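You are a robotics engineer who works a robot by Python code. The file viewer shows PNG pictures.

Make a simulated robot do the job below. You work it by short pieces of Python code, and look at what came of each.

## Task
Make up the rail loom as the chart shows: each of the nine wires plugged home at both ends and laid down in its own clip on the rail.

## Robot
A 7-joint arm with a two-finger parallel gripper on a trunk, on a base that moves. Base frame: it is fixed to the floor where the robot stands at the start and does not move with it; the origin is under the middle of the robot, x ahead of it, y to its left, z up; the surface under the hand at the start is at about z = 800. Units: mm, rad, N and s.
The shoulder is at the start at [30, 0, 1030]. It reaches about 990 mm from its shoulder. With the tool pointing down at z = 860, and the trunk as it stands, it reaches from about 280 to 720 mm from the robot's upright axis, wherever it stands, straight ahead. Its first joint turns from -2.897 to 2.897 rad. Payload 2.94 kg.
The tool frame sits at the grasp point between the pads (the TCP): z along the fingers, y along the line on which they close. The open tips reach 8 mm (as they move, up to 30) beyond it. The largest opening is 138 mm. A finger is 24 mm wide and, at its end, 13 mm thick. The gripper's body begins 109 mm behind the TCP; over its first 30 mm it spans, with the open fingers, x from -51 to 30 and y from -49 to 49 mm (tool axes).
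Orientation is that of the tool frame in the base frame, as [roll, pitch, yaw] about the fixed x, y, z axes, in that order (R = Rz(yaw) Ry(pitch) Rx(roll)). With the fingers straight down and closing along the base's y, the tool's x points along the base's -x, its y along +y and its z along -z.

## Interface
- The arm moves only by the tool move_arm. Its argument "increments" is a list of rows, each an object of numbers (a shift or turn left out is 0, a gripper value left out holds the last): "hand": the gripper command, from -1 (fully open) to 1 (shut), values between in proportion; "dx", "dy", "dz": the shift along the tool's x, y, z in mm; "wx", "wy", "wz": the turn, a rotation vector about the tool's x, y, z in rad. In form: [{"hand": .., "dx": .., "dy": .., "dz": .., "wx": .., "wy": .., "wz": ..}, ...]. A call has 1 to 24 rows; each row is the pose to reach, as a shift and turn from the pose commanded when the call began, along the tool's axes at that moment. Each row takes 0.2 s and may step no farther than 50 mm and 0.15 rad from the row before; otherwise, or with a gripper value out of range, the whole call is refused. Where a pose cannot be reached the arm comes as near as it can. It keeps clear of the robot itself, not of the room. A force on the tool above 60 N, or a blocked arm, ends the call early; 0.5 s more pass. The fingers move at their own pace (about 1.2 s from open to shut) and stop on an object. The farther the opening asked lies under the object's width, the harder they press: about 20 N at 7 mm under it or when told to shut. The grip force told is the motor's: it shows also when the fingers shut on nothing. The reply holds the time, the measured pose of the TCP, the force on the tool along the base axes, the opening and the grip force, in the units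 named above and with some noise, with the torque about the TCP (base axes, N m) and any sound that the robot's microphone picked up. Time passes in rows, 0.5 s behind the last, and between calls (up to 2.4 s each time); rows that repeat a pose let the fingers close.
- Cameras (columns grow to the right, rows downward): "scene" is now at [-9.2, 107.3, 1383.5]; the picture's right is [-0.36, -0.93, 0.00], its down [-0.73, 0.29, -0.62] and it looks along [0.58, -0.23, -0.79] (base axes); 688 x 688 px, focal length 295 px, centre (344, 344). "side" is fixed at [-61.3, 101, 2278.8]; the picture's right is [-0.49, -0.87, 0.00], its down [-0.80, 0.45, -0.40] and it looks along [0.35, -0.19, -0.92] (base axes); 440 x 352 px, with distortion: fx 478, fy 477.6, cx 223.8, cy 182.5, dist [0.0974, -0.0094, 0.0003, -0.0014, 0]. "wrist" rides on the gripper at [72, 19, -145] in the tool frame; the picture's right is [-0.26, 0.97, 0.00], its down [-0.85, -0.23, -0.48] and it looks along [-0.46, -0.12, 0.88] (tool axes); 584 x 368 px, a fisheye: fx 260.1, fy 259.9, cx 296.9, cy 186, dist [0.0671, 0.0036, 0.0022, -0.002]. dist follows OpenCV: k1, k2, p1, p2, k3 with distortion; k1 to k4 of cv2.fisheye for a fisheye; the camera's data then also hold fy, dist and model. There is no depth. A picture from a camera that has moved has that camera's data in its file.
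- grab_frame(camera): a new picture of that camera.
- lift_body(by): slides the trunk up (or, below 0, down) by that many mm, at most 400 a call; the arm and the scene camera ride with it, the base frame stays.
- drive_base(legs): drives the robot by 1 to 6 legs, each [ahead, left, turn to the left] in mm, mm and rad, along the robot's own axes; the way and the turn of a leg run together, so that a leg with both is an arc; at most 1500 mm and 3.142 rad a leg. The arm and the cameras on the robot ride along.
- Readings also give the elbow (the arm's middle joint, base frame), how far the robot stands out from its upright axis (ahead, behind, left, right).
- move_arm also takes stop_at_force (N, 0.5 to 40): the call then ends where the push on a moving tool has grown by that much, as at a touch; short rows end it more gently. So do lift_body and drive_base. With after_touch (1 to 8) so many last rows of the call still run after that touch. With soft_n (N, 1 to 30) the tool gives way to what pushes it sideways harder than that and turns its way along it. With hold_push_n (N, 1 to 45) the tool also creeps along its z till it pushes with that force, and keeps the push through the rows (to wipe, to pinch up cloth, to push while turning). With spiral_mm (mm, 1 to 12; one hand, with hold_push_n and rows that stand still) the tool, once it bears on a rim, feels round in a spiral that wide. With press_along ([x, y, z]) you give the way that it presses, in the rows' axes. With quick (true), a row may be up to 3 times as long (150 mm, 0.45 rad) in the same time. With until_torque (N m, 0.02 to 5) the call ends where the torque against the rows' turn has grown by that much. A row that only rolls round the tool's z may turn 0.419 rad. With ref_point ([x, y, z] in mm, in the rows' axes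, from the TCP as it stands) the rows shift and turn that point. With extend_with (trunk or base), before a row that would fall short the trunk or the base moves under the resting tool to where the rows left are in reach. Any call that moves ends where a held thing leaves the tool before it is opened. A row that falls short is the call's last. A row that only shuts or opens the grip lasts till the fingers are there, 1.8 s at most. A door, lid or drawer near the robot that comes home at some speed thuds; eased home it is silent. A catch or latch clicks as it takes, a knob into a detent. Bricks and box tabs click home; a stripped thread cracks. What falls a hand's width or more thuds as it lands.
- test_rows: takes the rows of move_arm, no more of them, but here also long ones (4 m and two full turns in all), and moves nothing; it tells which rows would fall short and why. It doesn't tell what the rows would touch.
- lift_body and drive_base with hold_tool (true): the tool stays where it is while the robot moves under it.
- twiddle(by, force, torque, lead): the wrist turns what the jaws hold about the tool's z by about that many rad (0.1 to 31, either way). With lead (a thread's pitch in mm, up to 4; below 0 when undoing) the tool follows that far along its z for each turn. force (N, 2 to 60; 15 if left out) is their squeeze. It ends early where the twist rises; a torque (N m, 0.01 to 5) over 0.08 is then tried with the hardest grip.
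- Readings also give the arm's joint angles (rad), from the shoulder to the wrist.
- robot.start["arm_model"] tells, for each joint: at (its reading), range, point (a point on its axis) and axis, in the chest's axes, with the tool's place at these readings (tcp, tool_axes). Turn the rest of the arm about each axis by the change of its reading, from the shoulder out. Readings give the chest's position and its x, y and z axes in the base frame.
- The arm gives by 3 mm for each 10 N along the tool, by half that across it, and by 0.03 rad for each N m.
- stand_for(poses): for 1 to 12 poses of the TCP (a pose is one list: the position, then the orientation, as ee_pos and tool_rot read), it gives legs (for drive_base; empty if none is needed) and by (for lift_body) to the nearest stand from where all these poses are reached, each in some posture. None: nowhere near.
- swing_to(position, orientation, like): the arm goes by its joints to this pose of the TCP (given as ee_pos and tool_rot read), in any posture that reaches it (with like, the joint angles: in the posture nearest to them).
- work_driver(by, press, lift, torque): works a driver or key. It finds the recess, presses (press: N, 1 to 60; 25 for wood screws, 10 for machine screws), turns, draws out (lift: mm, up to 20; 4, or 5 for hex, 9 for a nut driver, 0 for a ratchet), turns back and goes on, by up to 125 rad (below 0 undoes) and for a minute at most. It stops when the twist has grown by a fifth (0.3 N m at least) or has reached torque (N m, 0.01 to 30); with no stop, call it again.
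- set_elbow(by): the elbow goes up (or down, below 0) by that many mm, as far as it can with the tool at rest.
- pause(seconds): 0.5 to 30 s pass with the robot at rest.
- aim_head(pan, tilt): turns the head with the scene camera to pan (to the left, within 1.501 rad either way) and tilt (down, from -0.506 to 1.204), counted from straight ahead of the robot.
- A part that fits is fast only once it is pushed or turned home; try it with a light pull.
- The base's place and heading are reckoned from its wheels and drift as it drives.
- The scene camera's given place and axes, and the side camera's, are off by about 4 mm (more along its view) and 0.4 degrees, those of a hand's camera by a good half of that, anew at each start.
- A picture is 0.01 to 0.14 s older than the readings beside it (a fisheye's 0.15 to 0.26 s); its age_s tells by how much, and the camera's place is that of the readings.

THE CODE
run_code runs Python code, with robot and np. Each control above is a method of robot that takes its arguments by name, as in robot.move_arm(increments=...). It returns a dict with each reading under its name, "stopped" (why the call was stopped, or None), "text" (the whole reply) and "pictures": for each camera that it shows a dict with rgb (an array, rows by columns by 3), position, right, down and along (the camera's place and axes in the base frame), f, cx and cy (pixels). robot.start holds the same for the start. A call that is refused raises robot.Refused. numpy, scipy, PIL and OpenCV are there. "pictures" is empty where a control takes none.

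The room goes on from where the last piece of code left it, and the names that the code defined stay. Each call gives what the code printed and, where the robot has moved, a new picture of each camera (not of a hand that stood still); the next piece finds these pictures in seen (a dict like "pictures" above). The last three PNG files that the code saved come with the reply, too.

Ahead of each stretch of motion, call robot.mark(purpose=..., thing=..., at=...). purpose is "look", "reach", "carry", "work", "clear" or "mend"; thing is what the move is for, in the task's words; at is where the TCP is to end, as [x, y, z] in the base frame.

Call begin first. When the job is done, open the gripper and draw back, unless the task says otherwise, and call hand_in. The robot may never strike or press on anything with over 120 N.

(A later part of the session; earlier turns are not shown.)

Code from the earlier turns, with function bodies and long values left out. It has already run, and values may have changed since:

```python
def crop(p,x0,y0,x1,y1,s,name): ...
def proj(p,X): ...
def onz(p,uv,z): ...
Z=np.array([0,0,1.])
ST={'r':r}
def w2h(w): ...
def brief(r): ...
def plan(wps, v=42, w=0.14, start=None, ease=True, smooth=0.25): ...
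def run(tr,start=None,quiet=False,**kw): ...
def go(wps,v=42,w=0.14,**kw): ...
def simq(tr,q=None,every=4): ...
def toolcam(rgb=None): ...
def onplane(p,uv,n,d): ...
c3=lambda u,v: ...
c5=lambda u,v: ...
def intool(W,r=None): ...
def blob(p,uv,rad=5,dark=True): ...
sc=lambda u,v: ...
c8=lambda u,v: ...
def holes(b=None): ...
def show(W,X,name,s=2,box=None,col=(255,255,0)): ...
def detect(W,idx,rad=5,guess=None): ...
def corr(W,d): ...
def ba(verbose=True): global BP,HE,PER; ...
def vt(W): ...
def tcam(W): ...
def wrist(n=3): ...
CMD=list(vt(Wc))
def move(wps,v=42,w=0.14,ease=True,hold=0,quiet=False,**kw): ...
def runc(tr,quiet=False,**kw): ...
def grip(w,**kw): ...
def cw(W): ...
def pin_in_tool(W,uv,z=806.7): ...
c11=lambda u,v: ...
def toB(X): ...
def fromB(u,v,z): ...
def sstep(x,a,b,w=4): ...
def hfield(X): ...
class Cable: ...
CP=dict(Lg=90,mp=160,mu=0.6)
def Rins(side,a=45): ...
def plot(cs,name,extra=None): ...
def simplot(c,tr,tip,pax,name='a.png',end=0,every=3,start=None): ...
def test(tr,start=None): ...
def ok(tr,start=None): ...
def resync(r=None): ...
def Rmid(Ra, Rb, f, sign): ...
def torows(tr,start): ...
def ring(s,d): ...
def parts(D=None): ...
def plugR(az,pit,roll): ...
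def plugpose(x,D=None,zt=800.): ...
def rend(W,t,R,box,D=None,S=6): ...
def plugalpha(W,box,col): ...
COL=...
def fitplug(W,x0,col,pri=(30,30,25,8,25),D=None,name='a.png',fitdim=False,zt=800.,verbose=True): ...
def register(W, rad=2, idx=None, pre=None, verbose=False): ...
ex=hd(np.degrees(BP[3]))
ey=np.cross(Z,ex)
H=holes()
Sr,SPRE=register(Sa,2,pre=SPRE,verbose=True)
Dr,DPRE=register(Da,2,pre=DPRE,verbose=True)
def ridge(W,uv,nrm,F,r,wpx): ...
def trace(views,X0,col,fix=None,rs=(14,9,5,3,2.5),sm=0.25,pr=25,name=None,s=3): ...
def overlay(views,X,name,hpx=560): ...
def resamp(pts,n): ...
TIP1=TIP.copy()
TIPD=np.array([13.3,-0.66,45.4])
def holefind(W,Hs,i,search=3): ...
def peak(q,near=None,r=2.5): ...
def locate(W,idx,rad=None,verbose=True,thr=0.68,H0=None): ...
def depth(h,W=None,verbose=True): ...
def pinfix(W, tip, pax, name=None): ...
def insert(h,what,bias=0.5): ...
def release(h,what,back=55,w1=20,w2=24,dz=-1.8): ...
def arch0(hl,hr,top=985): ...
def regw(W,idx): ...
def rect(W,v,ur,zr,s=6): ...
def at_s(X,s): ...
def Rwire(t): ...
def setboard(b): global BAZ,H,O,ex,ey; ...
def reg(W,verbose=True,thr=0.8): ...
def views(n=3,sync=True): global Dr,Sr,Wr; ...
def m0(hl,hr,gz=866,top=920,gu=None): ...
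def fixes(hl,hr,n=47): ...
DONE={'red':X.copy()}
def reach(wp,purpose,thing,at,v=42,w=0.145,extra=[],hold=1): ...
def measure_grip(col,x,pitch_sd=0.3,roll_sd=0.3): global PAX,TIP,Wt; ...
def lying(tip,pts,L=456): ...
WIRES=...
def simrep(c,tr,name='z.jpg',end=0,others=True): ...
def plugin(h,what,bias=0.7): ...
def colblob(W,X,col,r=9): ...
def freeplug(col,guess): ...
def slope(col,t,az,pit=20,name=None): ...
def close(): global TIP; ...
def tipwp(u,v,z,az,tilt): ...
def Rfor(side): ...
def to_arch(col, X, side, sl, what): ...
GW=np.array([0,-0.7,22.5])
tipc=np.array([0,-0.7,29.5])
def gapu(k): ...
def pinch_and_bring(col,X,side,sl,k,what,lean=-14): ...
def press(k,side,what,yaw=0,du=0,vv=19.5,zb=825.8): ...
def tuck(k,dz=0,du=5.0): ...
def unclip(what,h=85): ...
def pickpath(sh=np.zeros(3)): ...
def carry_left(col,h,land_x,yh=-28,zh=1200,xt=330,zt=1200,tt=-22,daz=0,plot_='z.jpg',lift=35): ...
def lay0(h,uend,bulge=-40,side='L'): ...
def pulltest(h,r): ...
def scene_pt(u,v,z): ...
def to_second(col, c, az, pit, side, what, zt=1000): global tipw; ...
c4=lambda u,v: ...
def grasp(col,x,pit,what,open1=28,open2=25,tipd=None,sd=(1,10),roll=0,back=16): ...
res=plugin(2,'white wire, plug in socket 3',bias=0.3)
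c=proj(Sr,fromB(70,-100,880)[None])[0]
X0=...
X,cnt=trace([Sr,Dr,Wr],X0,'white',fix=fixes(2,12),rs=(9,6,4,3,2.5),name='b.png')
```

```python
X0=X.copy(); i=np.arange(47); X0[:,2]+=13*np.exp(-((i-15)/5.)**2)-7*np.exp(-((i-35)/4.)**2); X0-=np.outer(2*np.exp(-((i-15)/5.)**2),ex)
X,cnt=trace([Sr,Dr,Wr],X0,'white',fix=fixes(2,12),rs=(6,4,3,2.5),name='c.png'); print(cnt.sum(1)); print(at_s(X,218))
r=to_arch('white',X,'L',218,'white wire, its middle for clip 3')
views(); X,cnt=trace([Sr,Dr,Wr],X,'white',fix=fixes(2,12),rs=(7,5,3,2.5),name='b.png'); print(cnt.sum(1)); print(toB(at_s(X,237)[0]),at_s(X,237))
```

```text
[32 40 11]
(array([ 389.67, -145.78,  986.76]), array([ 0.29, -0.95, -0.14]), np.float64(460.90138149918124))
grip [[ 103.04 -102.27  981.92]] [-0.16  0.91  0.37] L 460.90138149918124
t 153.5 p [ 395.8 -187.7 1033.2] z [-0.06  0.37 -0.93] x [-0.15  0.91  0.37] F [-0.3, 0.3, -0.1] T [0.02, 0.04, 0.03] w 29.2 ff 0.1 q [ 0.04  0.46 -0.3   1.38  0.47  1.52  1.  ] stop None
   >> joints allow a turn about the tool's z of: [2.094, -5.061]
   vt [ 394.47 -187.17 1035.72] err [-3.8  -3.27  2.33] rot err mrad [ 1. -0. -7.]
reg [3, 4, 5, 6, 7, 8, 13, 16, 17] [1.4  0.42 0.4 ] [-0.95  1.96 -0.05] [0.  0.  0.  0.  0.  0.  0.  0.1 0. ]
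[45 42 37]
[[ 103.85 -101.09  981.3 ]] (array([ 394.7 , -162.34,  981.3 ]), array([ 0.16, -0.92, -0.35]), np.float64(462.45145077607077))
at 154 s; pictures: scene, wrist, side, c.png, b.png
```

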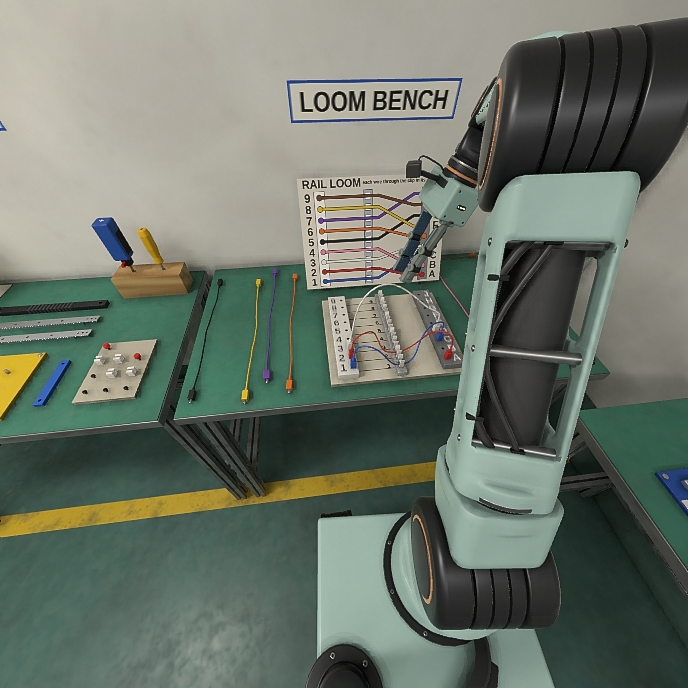

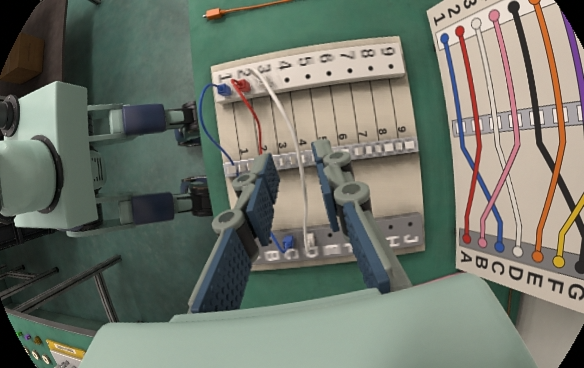

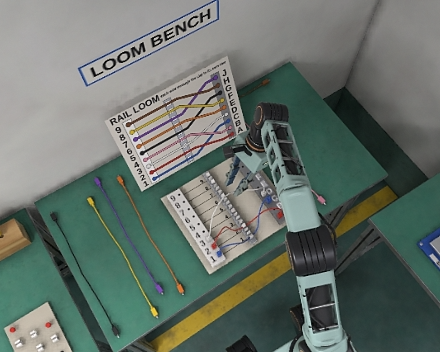

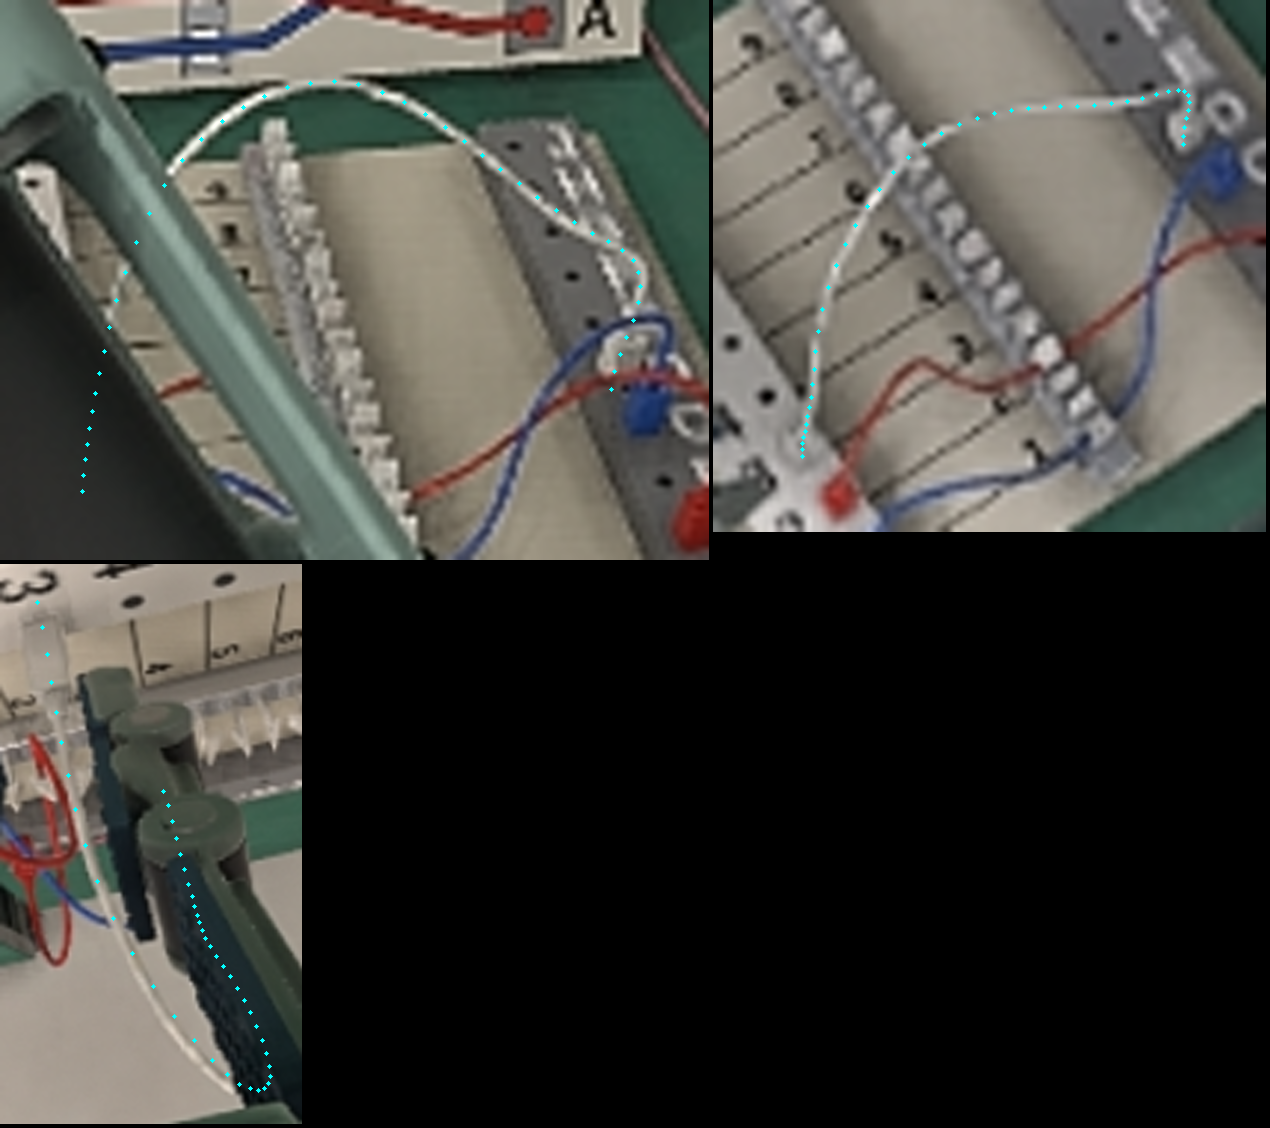

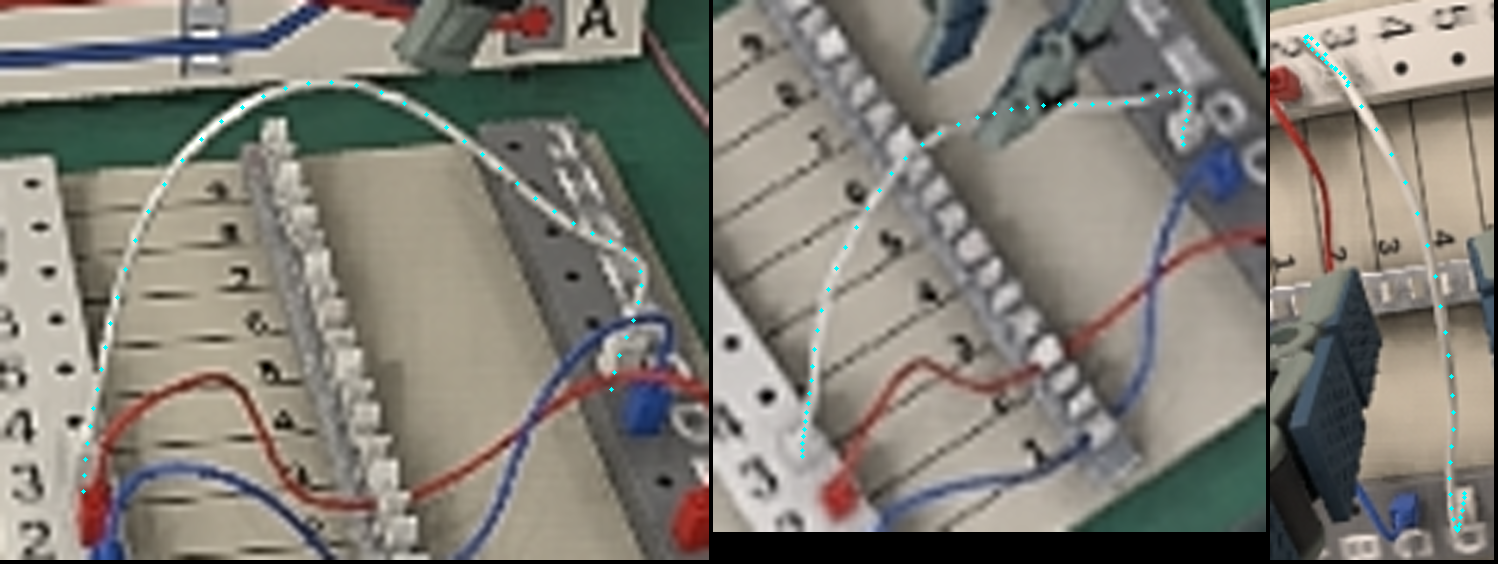

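```python
r=pinch_and_bring('white',X,'L',218,2,'white wire into clip 3',lean=-10)
views(); p,R=vt(Wr); print('tips',toB(p+R@tipc)); crop(Wr,200,60,400,230,5,'a.png')
c=proj(Sr,fromB(70,-100,860)[None])[0]; crop(Sr,int(c[0])-80,int(c[1])-60,int(c[0])+80,int(c[1])+50,7,'b.png')
```

```text
t 155.3 p [ 396.3 -169.8  999.7] z [-0.06  0.35 -0.94] x [-0.15  0.92  0.35] F [0.1, 0.1, 0.4] T [-0.03, 0.0, 0.01] w 2.5 ff 20.3 q [ 0.    0.46 -0.29  1.46  0.46  1.42  1.02] stop None
   >> mean force: [-0.06, 0.0, -0.2]
   >> joints allow a turn about the tool's z of: [2.094, -5.061]
   vt [ 394.86 -169.13  999.35] err [-1.89  0.93 -3.  ] rot err mrad [-1.  4. -6.]
t 157.4 p [ 354.9 -197.1  892.5] z [ 0.   -0.07 -1.  ] x [-0.06  1.   -0.07] F [0.0, 0.1, -0.1] T [0.01, 0.01, -0.01] w 2.5 ff 20.2 q [-0.25  0.39 -0.37  1.87  0.08  0.9   1.37] stop None
   >> joints allow a turn about the tool's z of: [2.443, -5.236]
   vt [ 353.46 -196.3   890.56] err [-2.36 -0.29 -0.87] rot err mrad [-2.  4. -7.]
reg [13, 14, 15, 16, 17] [1.13 0.33 1.04] [-0.74 -0.06 -1.52] [0.2 0.  0.  0.1 0. ]
tips [[  61.93 -135.12  860.4 ]]
at 157 s; pictures: scene, wrist, side, a.png, b.png
```

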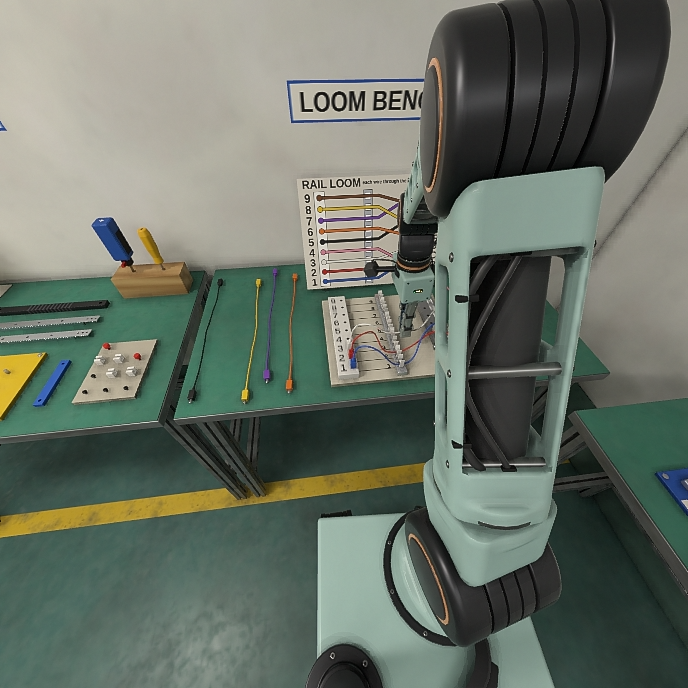

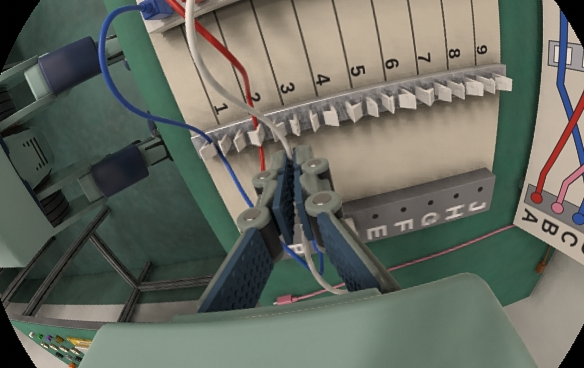

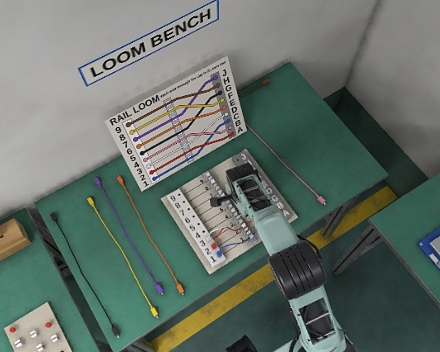

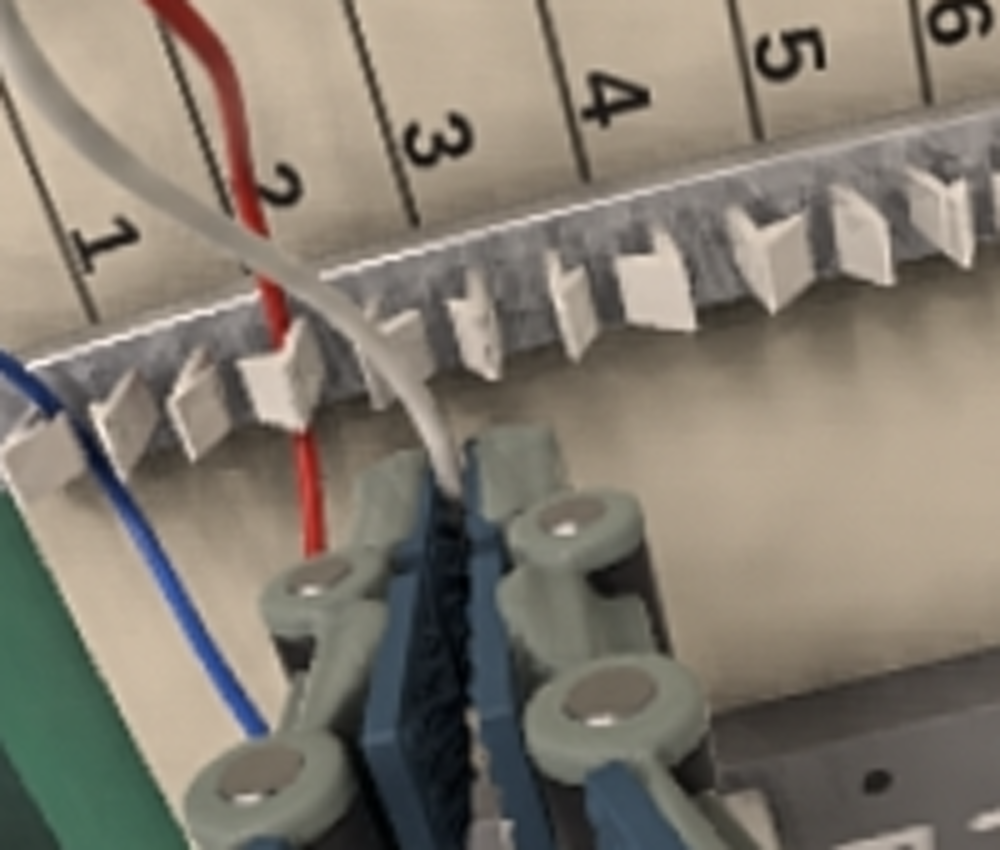

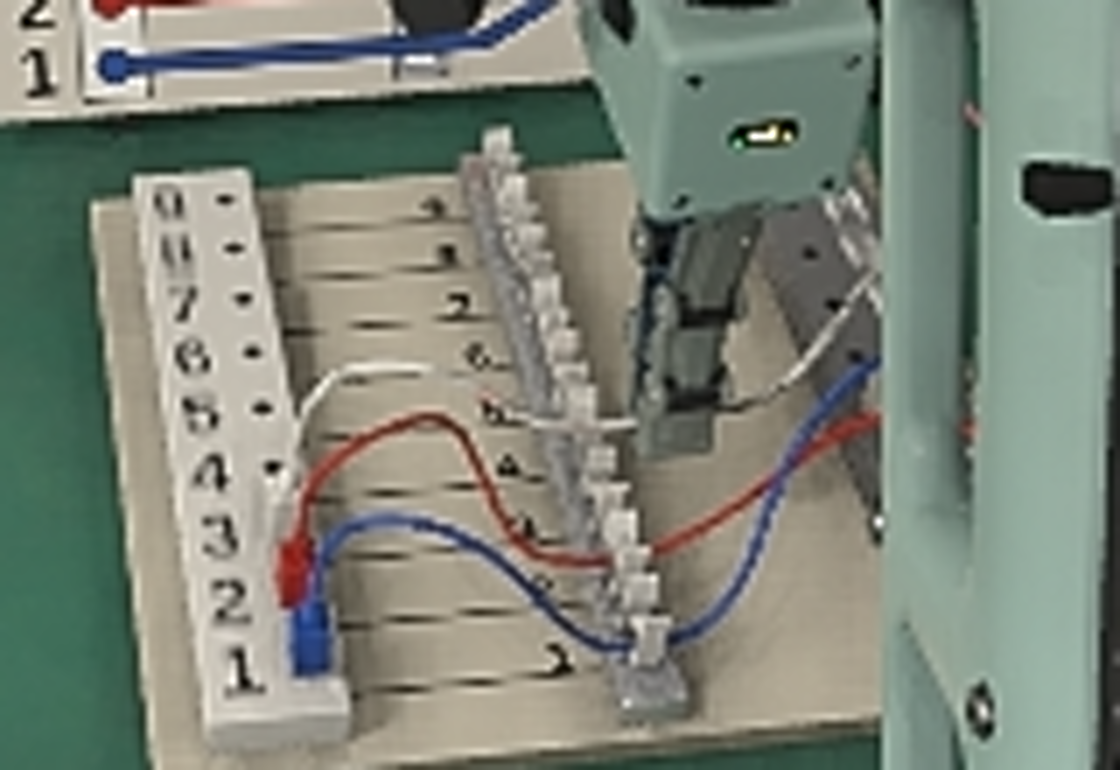

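```python
for uv in [(289,154),(283,141),(273,129),(262,119),(250,110),(230,96),(212,80)]:
    print(uv,[toB(onz(Wr,np.array(uv,float),z))[0].round(1).tolist() for z in (864,867,872,880)])
P=np.array([fromB(u,v,z) for u,v,z in [(62,-109,840),(62,-121,840),(51,-109,851),(51,-121,851),(69,-109,851),(69,-121,851)]])
show(Wr,P,'a.png',10,(240,95,330,175))
```

```text
(289, 154) [[60.2, -126.0, 864.0], [60.6, -124.7, 867.0], [61.3, -122.4, 872.0], [62.5, -118.8, 880.0]]
(283, 141) [[59.0, -115.5, 864.0], [59.4, -114.3, 867.0], [60.2, -112.3, 872.0], [61.4, -109.2, 880.0]]
(273, 129) [[55.0, -105.3, 864.0], [55.6, -104.3, 867.0], [56.4, -102.7, 872.0], [57.8, -100.0, 880.0]]
(262, 119) [[50.2, -96.6, 864.0], [50.8, -95.7, 867.0], [51.8, -94.4, 872.0], [53.5, -92.1, 880.0]]
(250, 110) [[44.6, -88.5, 864.0], [45.3, -87.8, 867.0], [46.5, -86.6, 872.0], [48.4, -84.8, 880.0]]
(230, 96) [[35.3, -75.7, 864.0], [36.2, -75.3, 867.0], [37.7, -74.5, 872.0], [40.0, -73.3, 880.0]]
(212, 80) [[27.9, -62.2, 864.0], [28.9, -62.0, 867.0], [30.6, -61.7, 872.0], [33.3, -61.1, 880.0]]
at 157 s; pictures: a.png
```

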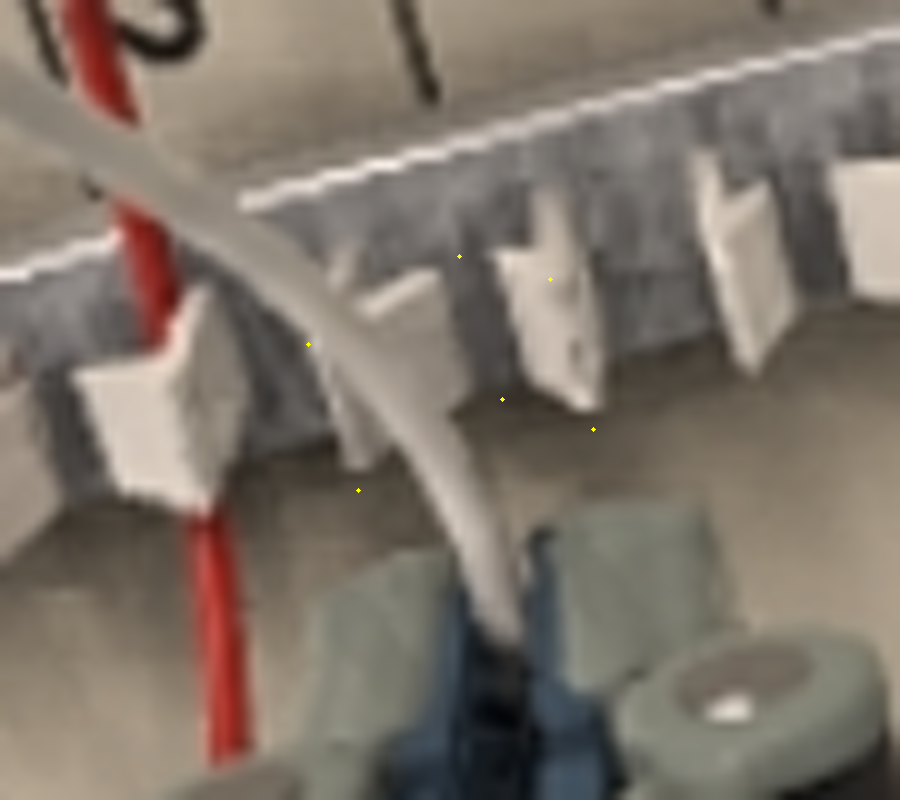

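```python
r=press(2,'L','white wire into clip 3',yaw=-8,du=0,vv=21.3)
```

```text
t 159.8 p [ 354.1 -197.3  856.2] z [-0.01 -0.07 -1.  ] x [ 0.07  0.99 -0.07] F [0.7, -2.8, 2.0] T [0.0, 0.01, 0.02] w 2.5 ff 20.7 q [-0.26  0.46 -0.38  1.89  0.13  0.83  1.47] stop None
   >> joints allow a turn about the tool's z of: [2.269, -5.411]
   vt [ 353.35 -195.98  857.01] err [-2.92  2.42  1.78] rot err mrad [ 5.  6. -6.]
reg [10, 13, 14, 15, 16, 17] [0.84 0.73 0.67] [-1.55 -0.78 -1.18] [0.1 0.1 0.1 0.1 0.1 0. ]
tips [[  60.87 -134.88  827.42]]
at 160 s; pictures: scene, wrist, side, b.png
```

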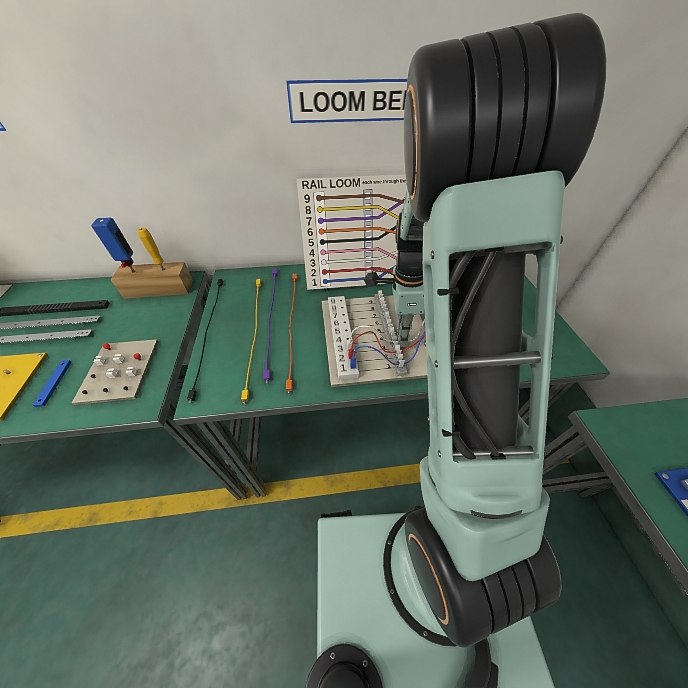

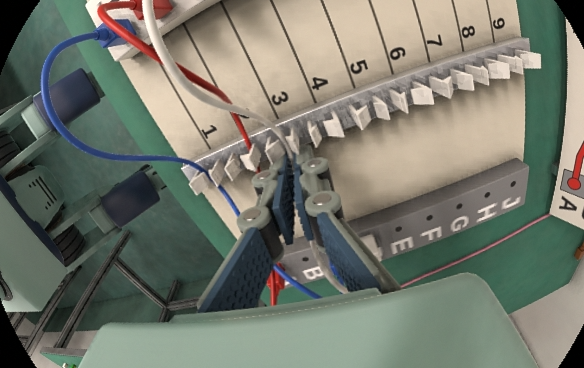

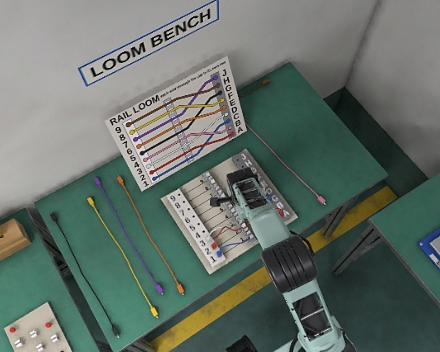

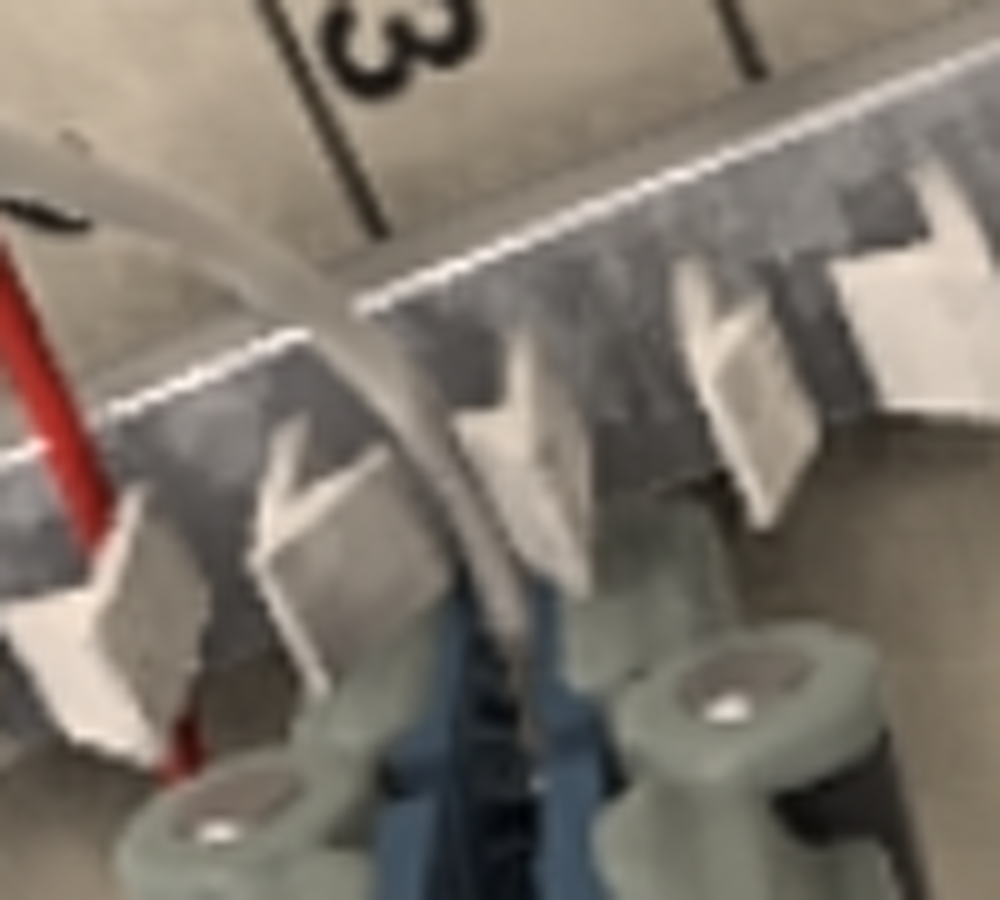

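```python
def tuck(k,dz=0,du=5.0,dv=0):
    s=-1 if k%2==0 else 1; p,R=CMD[0]+dz*Z+dv*ey,CMD[1]
    r=move([(p+0.25*s*du*ex,R),(p+s*du*ex,R)],v=3,ease=False,hold=1,quiet=True); views(sync=False); p,R=vt(Wr); print('F',r['ft_force'],'tips',toB(p+R@tipc)); crop(Wr,240,95,340,185,8,'b.png'); return r
r=tuck(2,dz=-2.0,du=3.5,dv=-1.5)
```

```text
reg [10, 13, 14, 15, 16, 17] [1.02 0.98 1.49] [-1.36 -0.44 -0.62] [0.1 0.1 0.1 0.1 0.1 0.1]
F [1.2, -0.7, 1.3] tips [[  59.27 -135.14  824.3 ]]
at 161 s; pictures: scene, wrist, side, b.png
```

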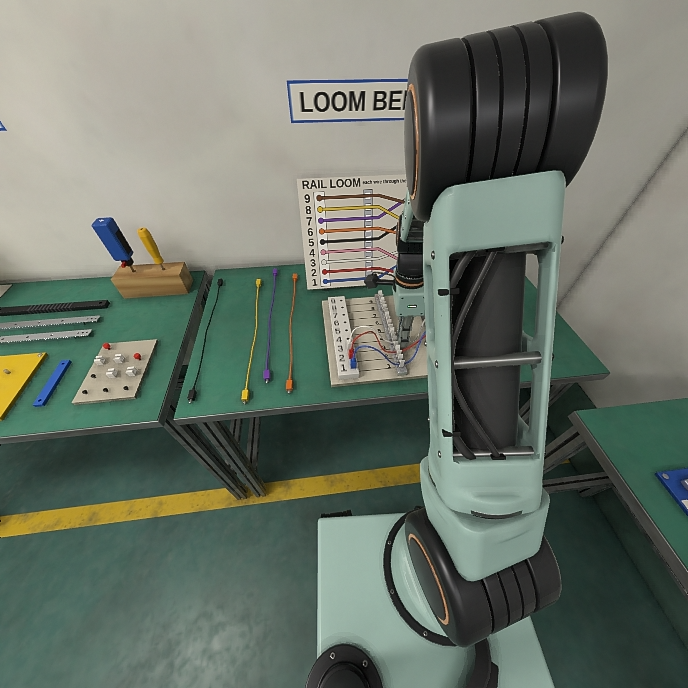

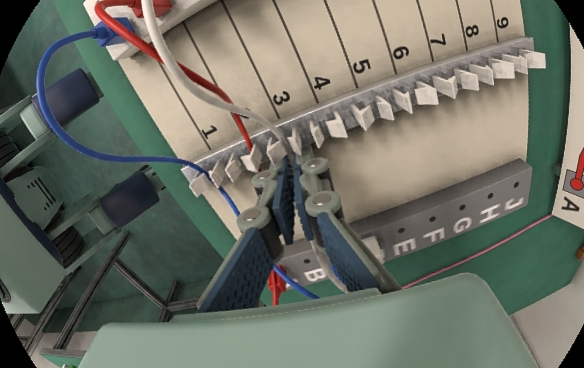

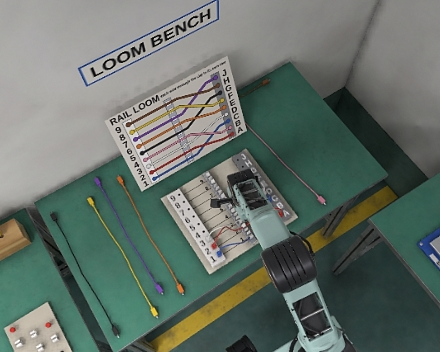

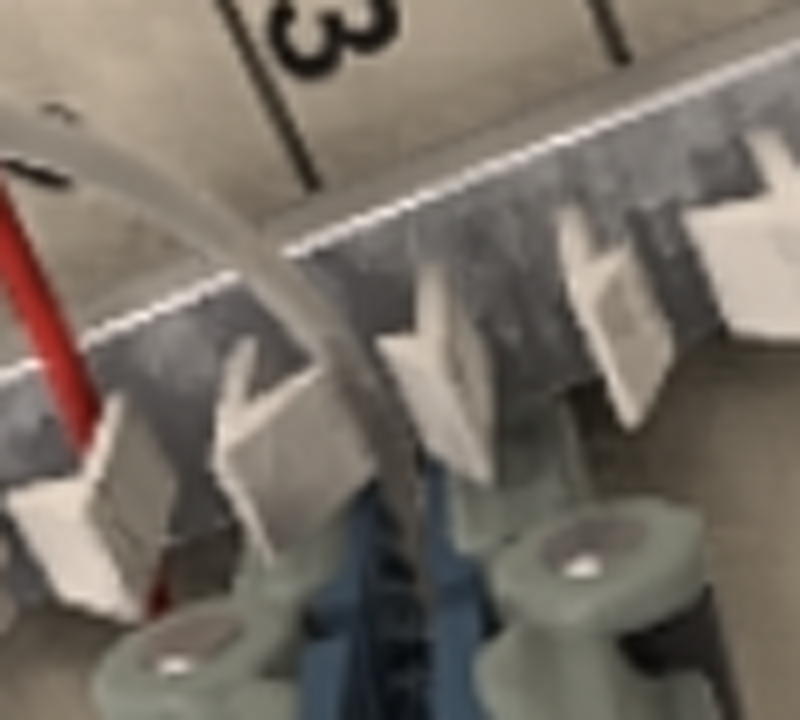

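```python
r=tuck(2,dz=0.3,du=3.5,dv=-0.5)
```

```text
reg [10, 13, 14, 15, 16, 17] [ 0.89  0.23 -0.3 ] [-0.81  0.3  -0.89] [0.  0.1 0.1 0.2 0.2 0.2]
F [0.0, 0.2, -0.7] tips [[  55.47 -135.69  824.58]]
at 161 s; pictures: scene, wrist, side, b.png
```

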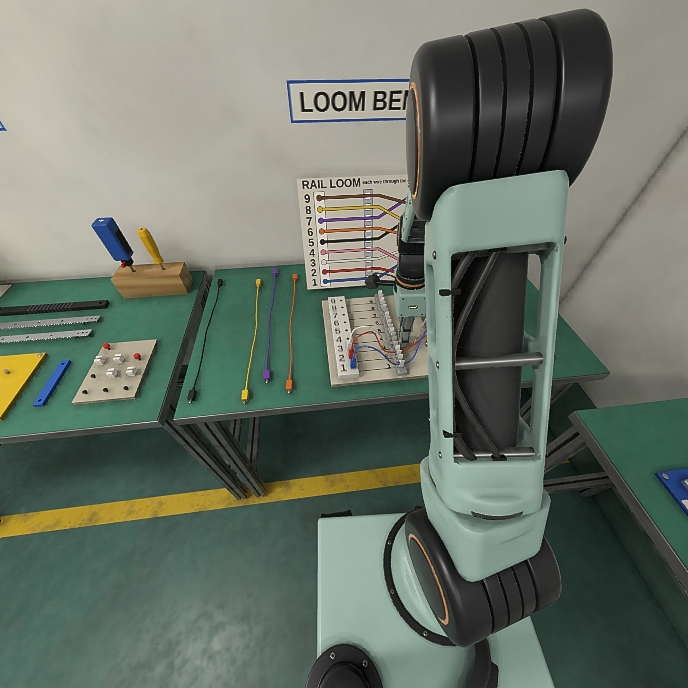

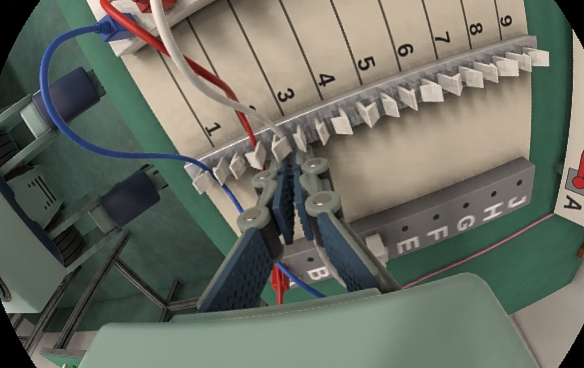

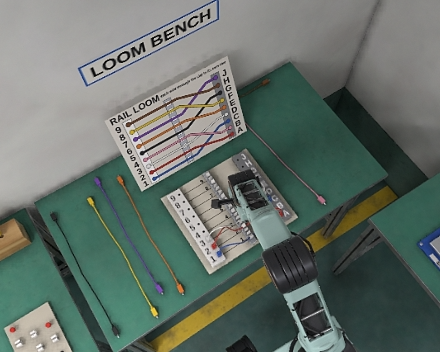

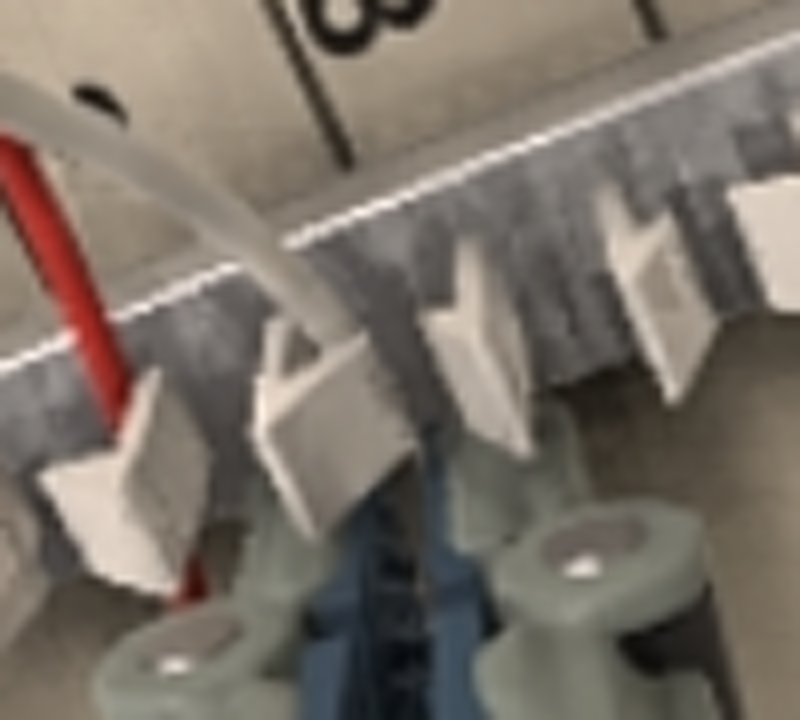

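```python
def unclip(what,h=85,w=10,du=0):
    p,R=CMD[0].copy(),CMD[1]; robot.mark(purpose='clear',thing=what,at=(p+h*Z).round().tolist())
    tr=[(p+0.5*Z+0.5*du*ex,R,w-1),(p+1*Z+du*ex,R,w)]; ST['w']=w; tr+=plan([(p+35*Z+du*ex,R,w),(p+h*Z+du*ex,R,w+3)],start=(p+Z+du*ex,R),v=25); r=runc(tr+[tr[-1]]); views(); return r
r=unclip('white wire in clip 3',h=90,du=1)
crop(Wr,170,20,400,260,4,'a.png')
c=proj(Sr,fromB(70,-100,860)[None])[0]; crop(Sr,int(c[0])-80,int(c[1])-60,int(c[0])+80,int(c[1])+50,7,'b.png')
```

```text
t 163.4 p [ 348.6 -200.7  943.2] z [-0.01 -0.07 -1.  ] x [ 0.07  1.   -0.07] F [-0.7, 0.9, -0.7] T [0.0, 0.02, 0.0] w 12.3 ff 0.0 q [-0.29  0.31 -0.41  1.82  0.07  1.03  1.51] stop None
   >> joints allow a turn about the tool's z of: [2.269, -4.712]
   vt [ 347.46 -197.5   943.54] err [-2.96  3.32  0.01] rot err mrad [ 4.  0. -7.]
reg [13, 14, 15, 16, 17] [ 0.62  0.76 -0.11] [-1.41  0.87 -0.48] [0.1 0.  0.  0.1 0. ]
at 163 s; pictures: scene, wrist, side, a.png, b.png
```

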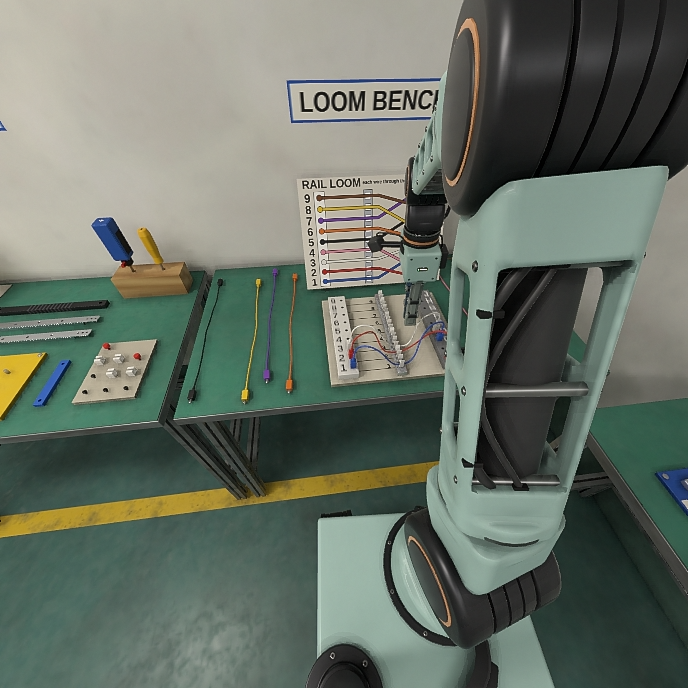

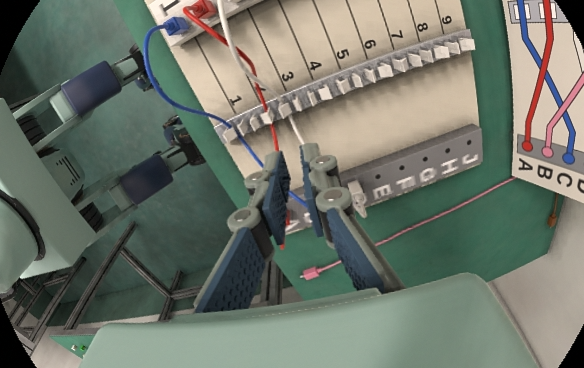

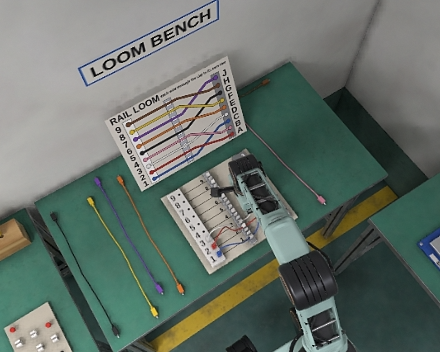

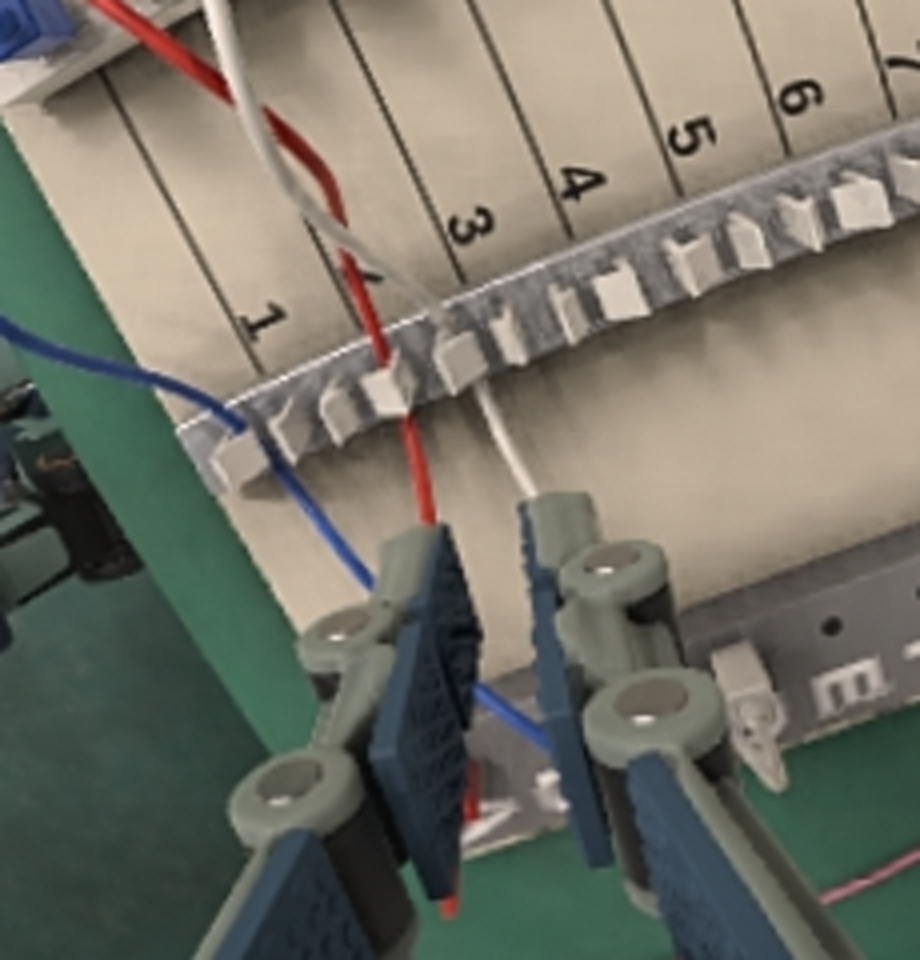

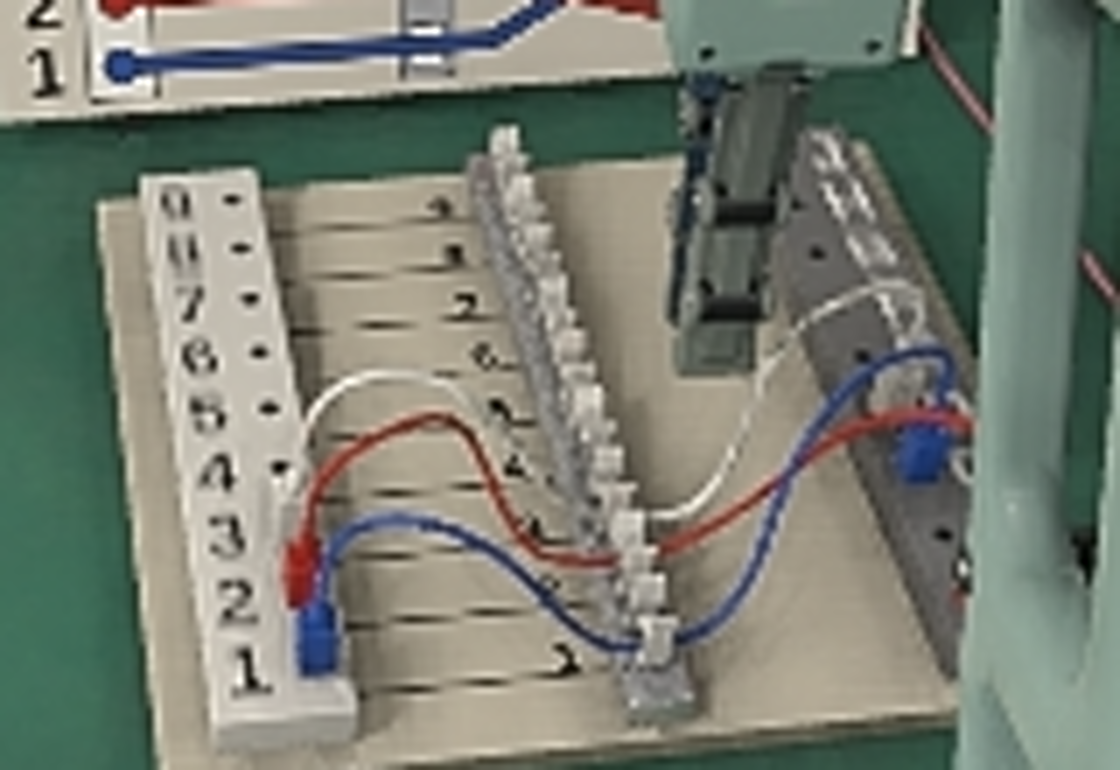

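```python
Xw,cnt=trace([Sr,Dr,Wr],m0(2,12,gz=834,top=915,gu=56),'white',fix={0:H[2]-9*Z,-1:H[12]-9*Z,30:fromB(56,-115,838)},rs=(9,6,4,3),name='c.png'); DONE['white']=Xw; print(toB(Xw)[::3].round().tolist())
print(WIRES.keys(), WIRES['pink'])
crop(Wr,440,130,584,260,8,'a.png')
crop(Dr,225,60,345,220,7,'b.png')
print(CP, TIP1, TIPD)
```

```text
[[60.0, 0.0, 822.0], [54.0, 1.0, 846.0], [53.0, -1.0, 870.0], [55.0, -6.0, 893.0], [55.0, -19.0, 910.0], [59.0, -39.0, 913.0], [65.0, -53.0, 894.0], [67.0, -64.0, 872.0], [64.0, -75.0, 851.0], [59.0, -92.0, 836.0], [56.0, -115.0, 838.0], [57.0, -132.0, 852.0], [62.0, -142.0, 871.0], [66.0, -155.0, 888.0], [68.0, -171.0, 903.0], [72.0, -191.0, 912.0], [83.0, -210.0, 905.0], [90.0, -224.0, 889.0], [90.0, -228.0, 868.0], [90.0, -226.0, 845.0], [90.0, -230.0, 822.0]]
dict_keys(['orange', 'purple', 'yellow', 'white', 'black', 'pink']) [(270, -455), (310, -446), (400, -428), (480, -412), (600, -397), (700, -381), (735, -375)]
{'Lg': 90, 'mp': 160, 'mu': 0.6} [11.86 -0.66 46.86] [13.3  -0.66 45.4 ]
at 163 s; pictures: c.png, a.png, b.png
```

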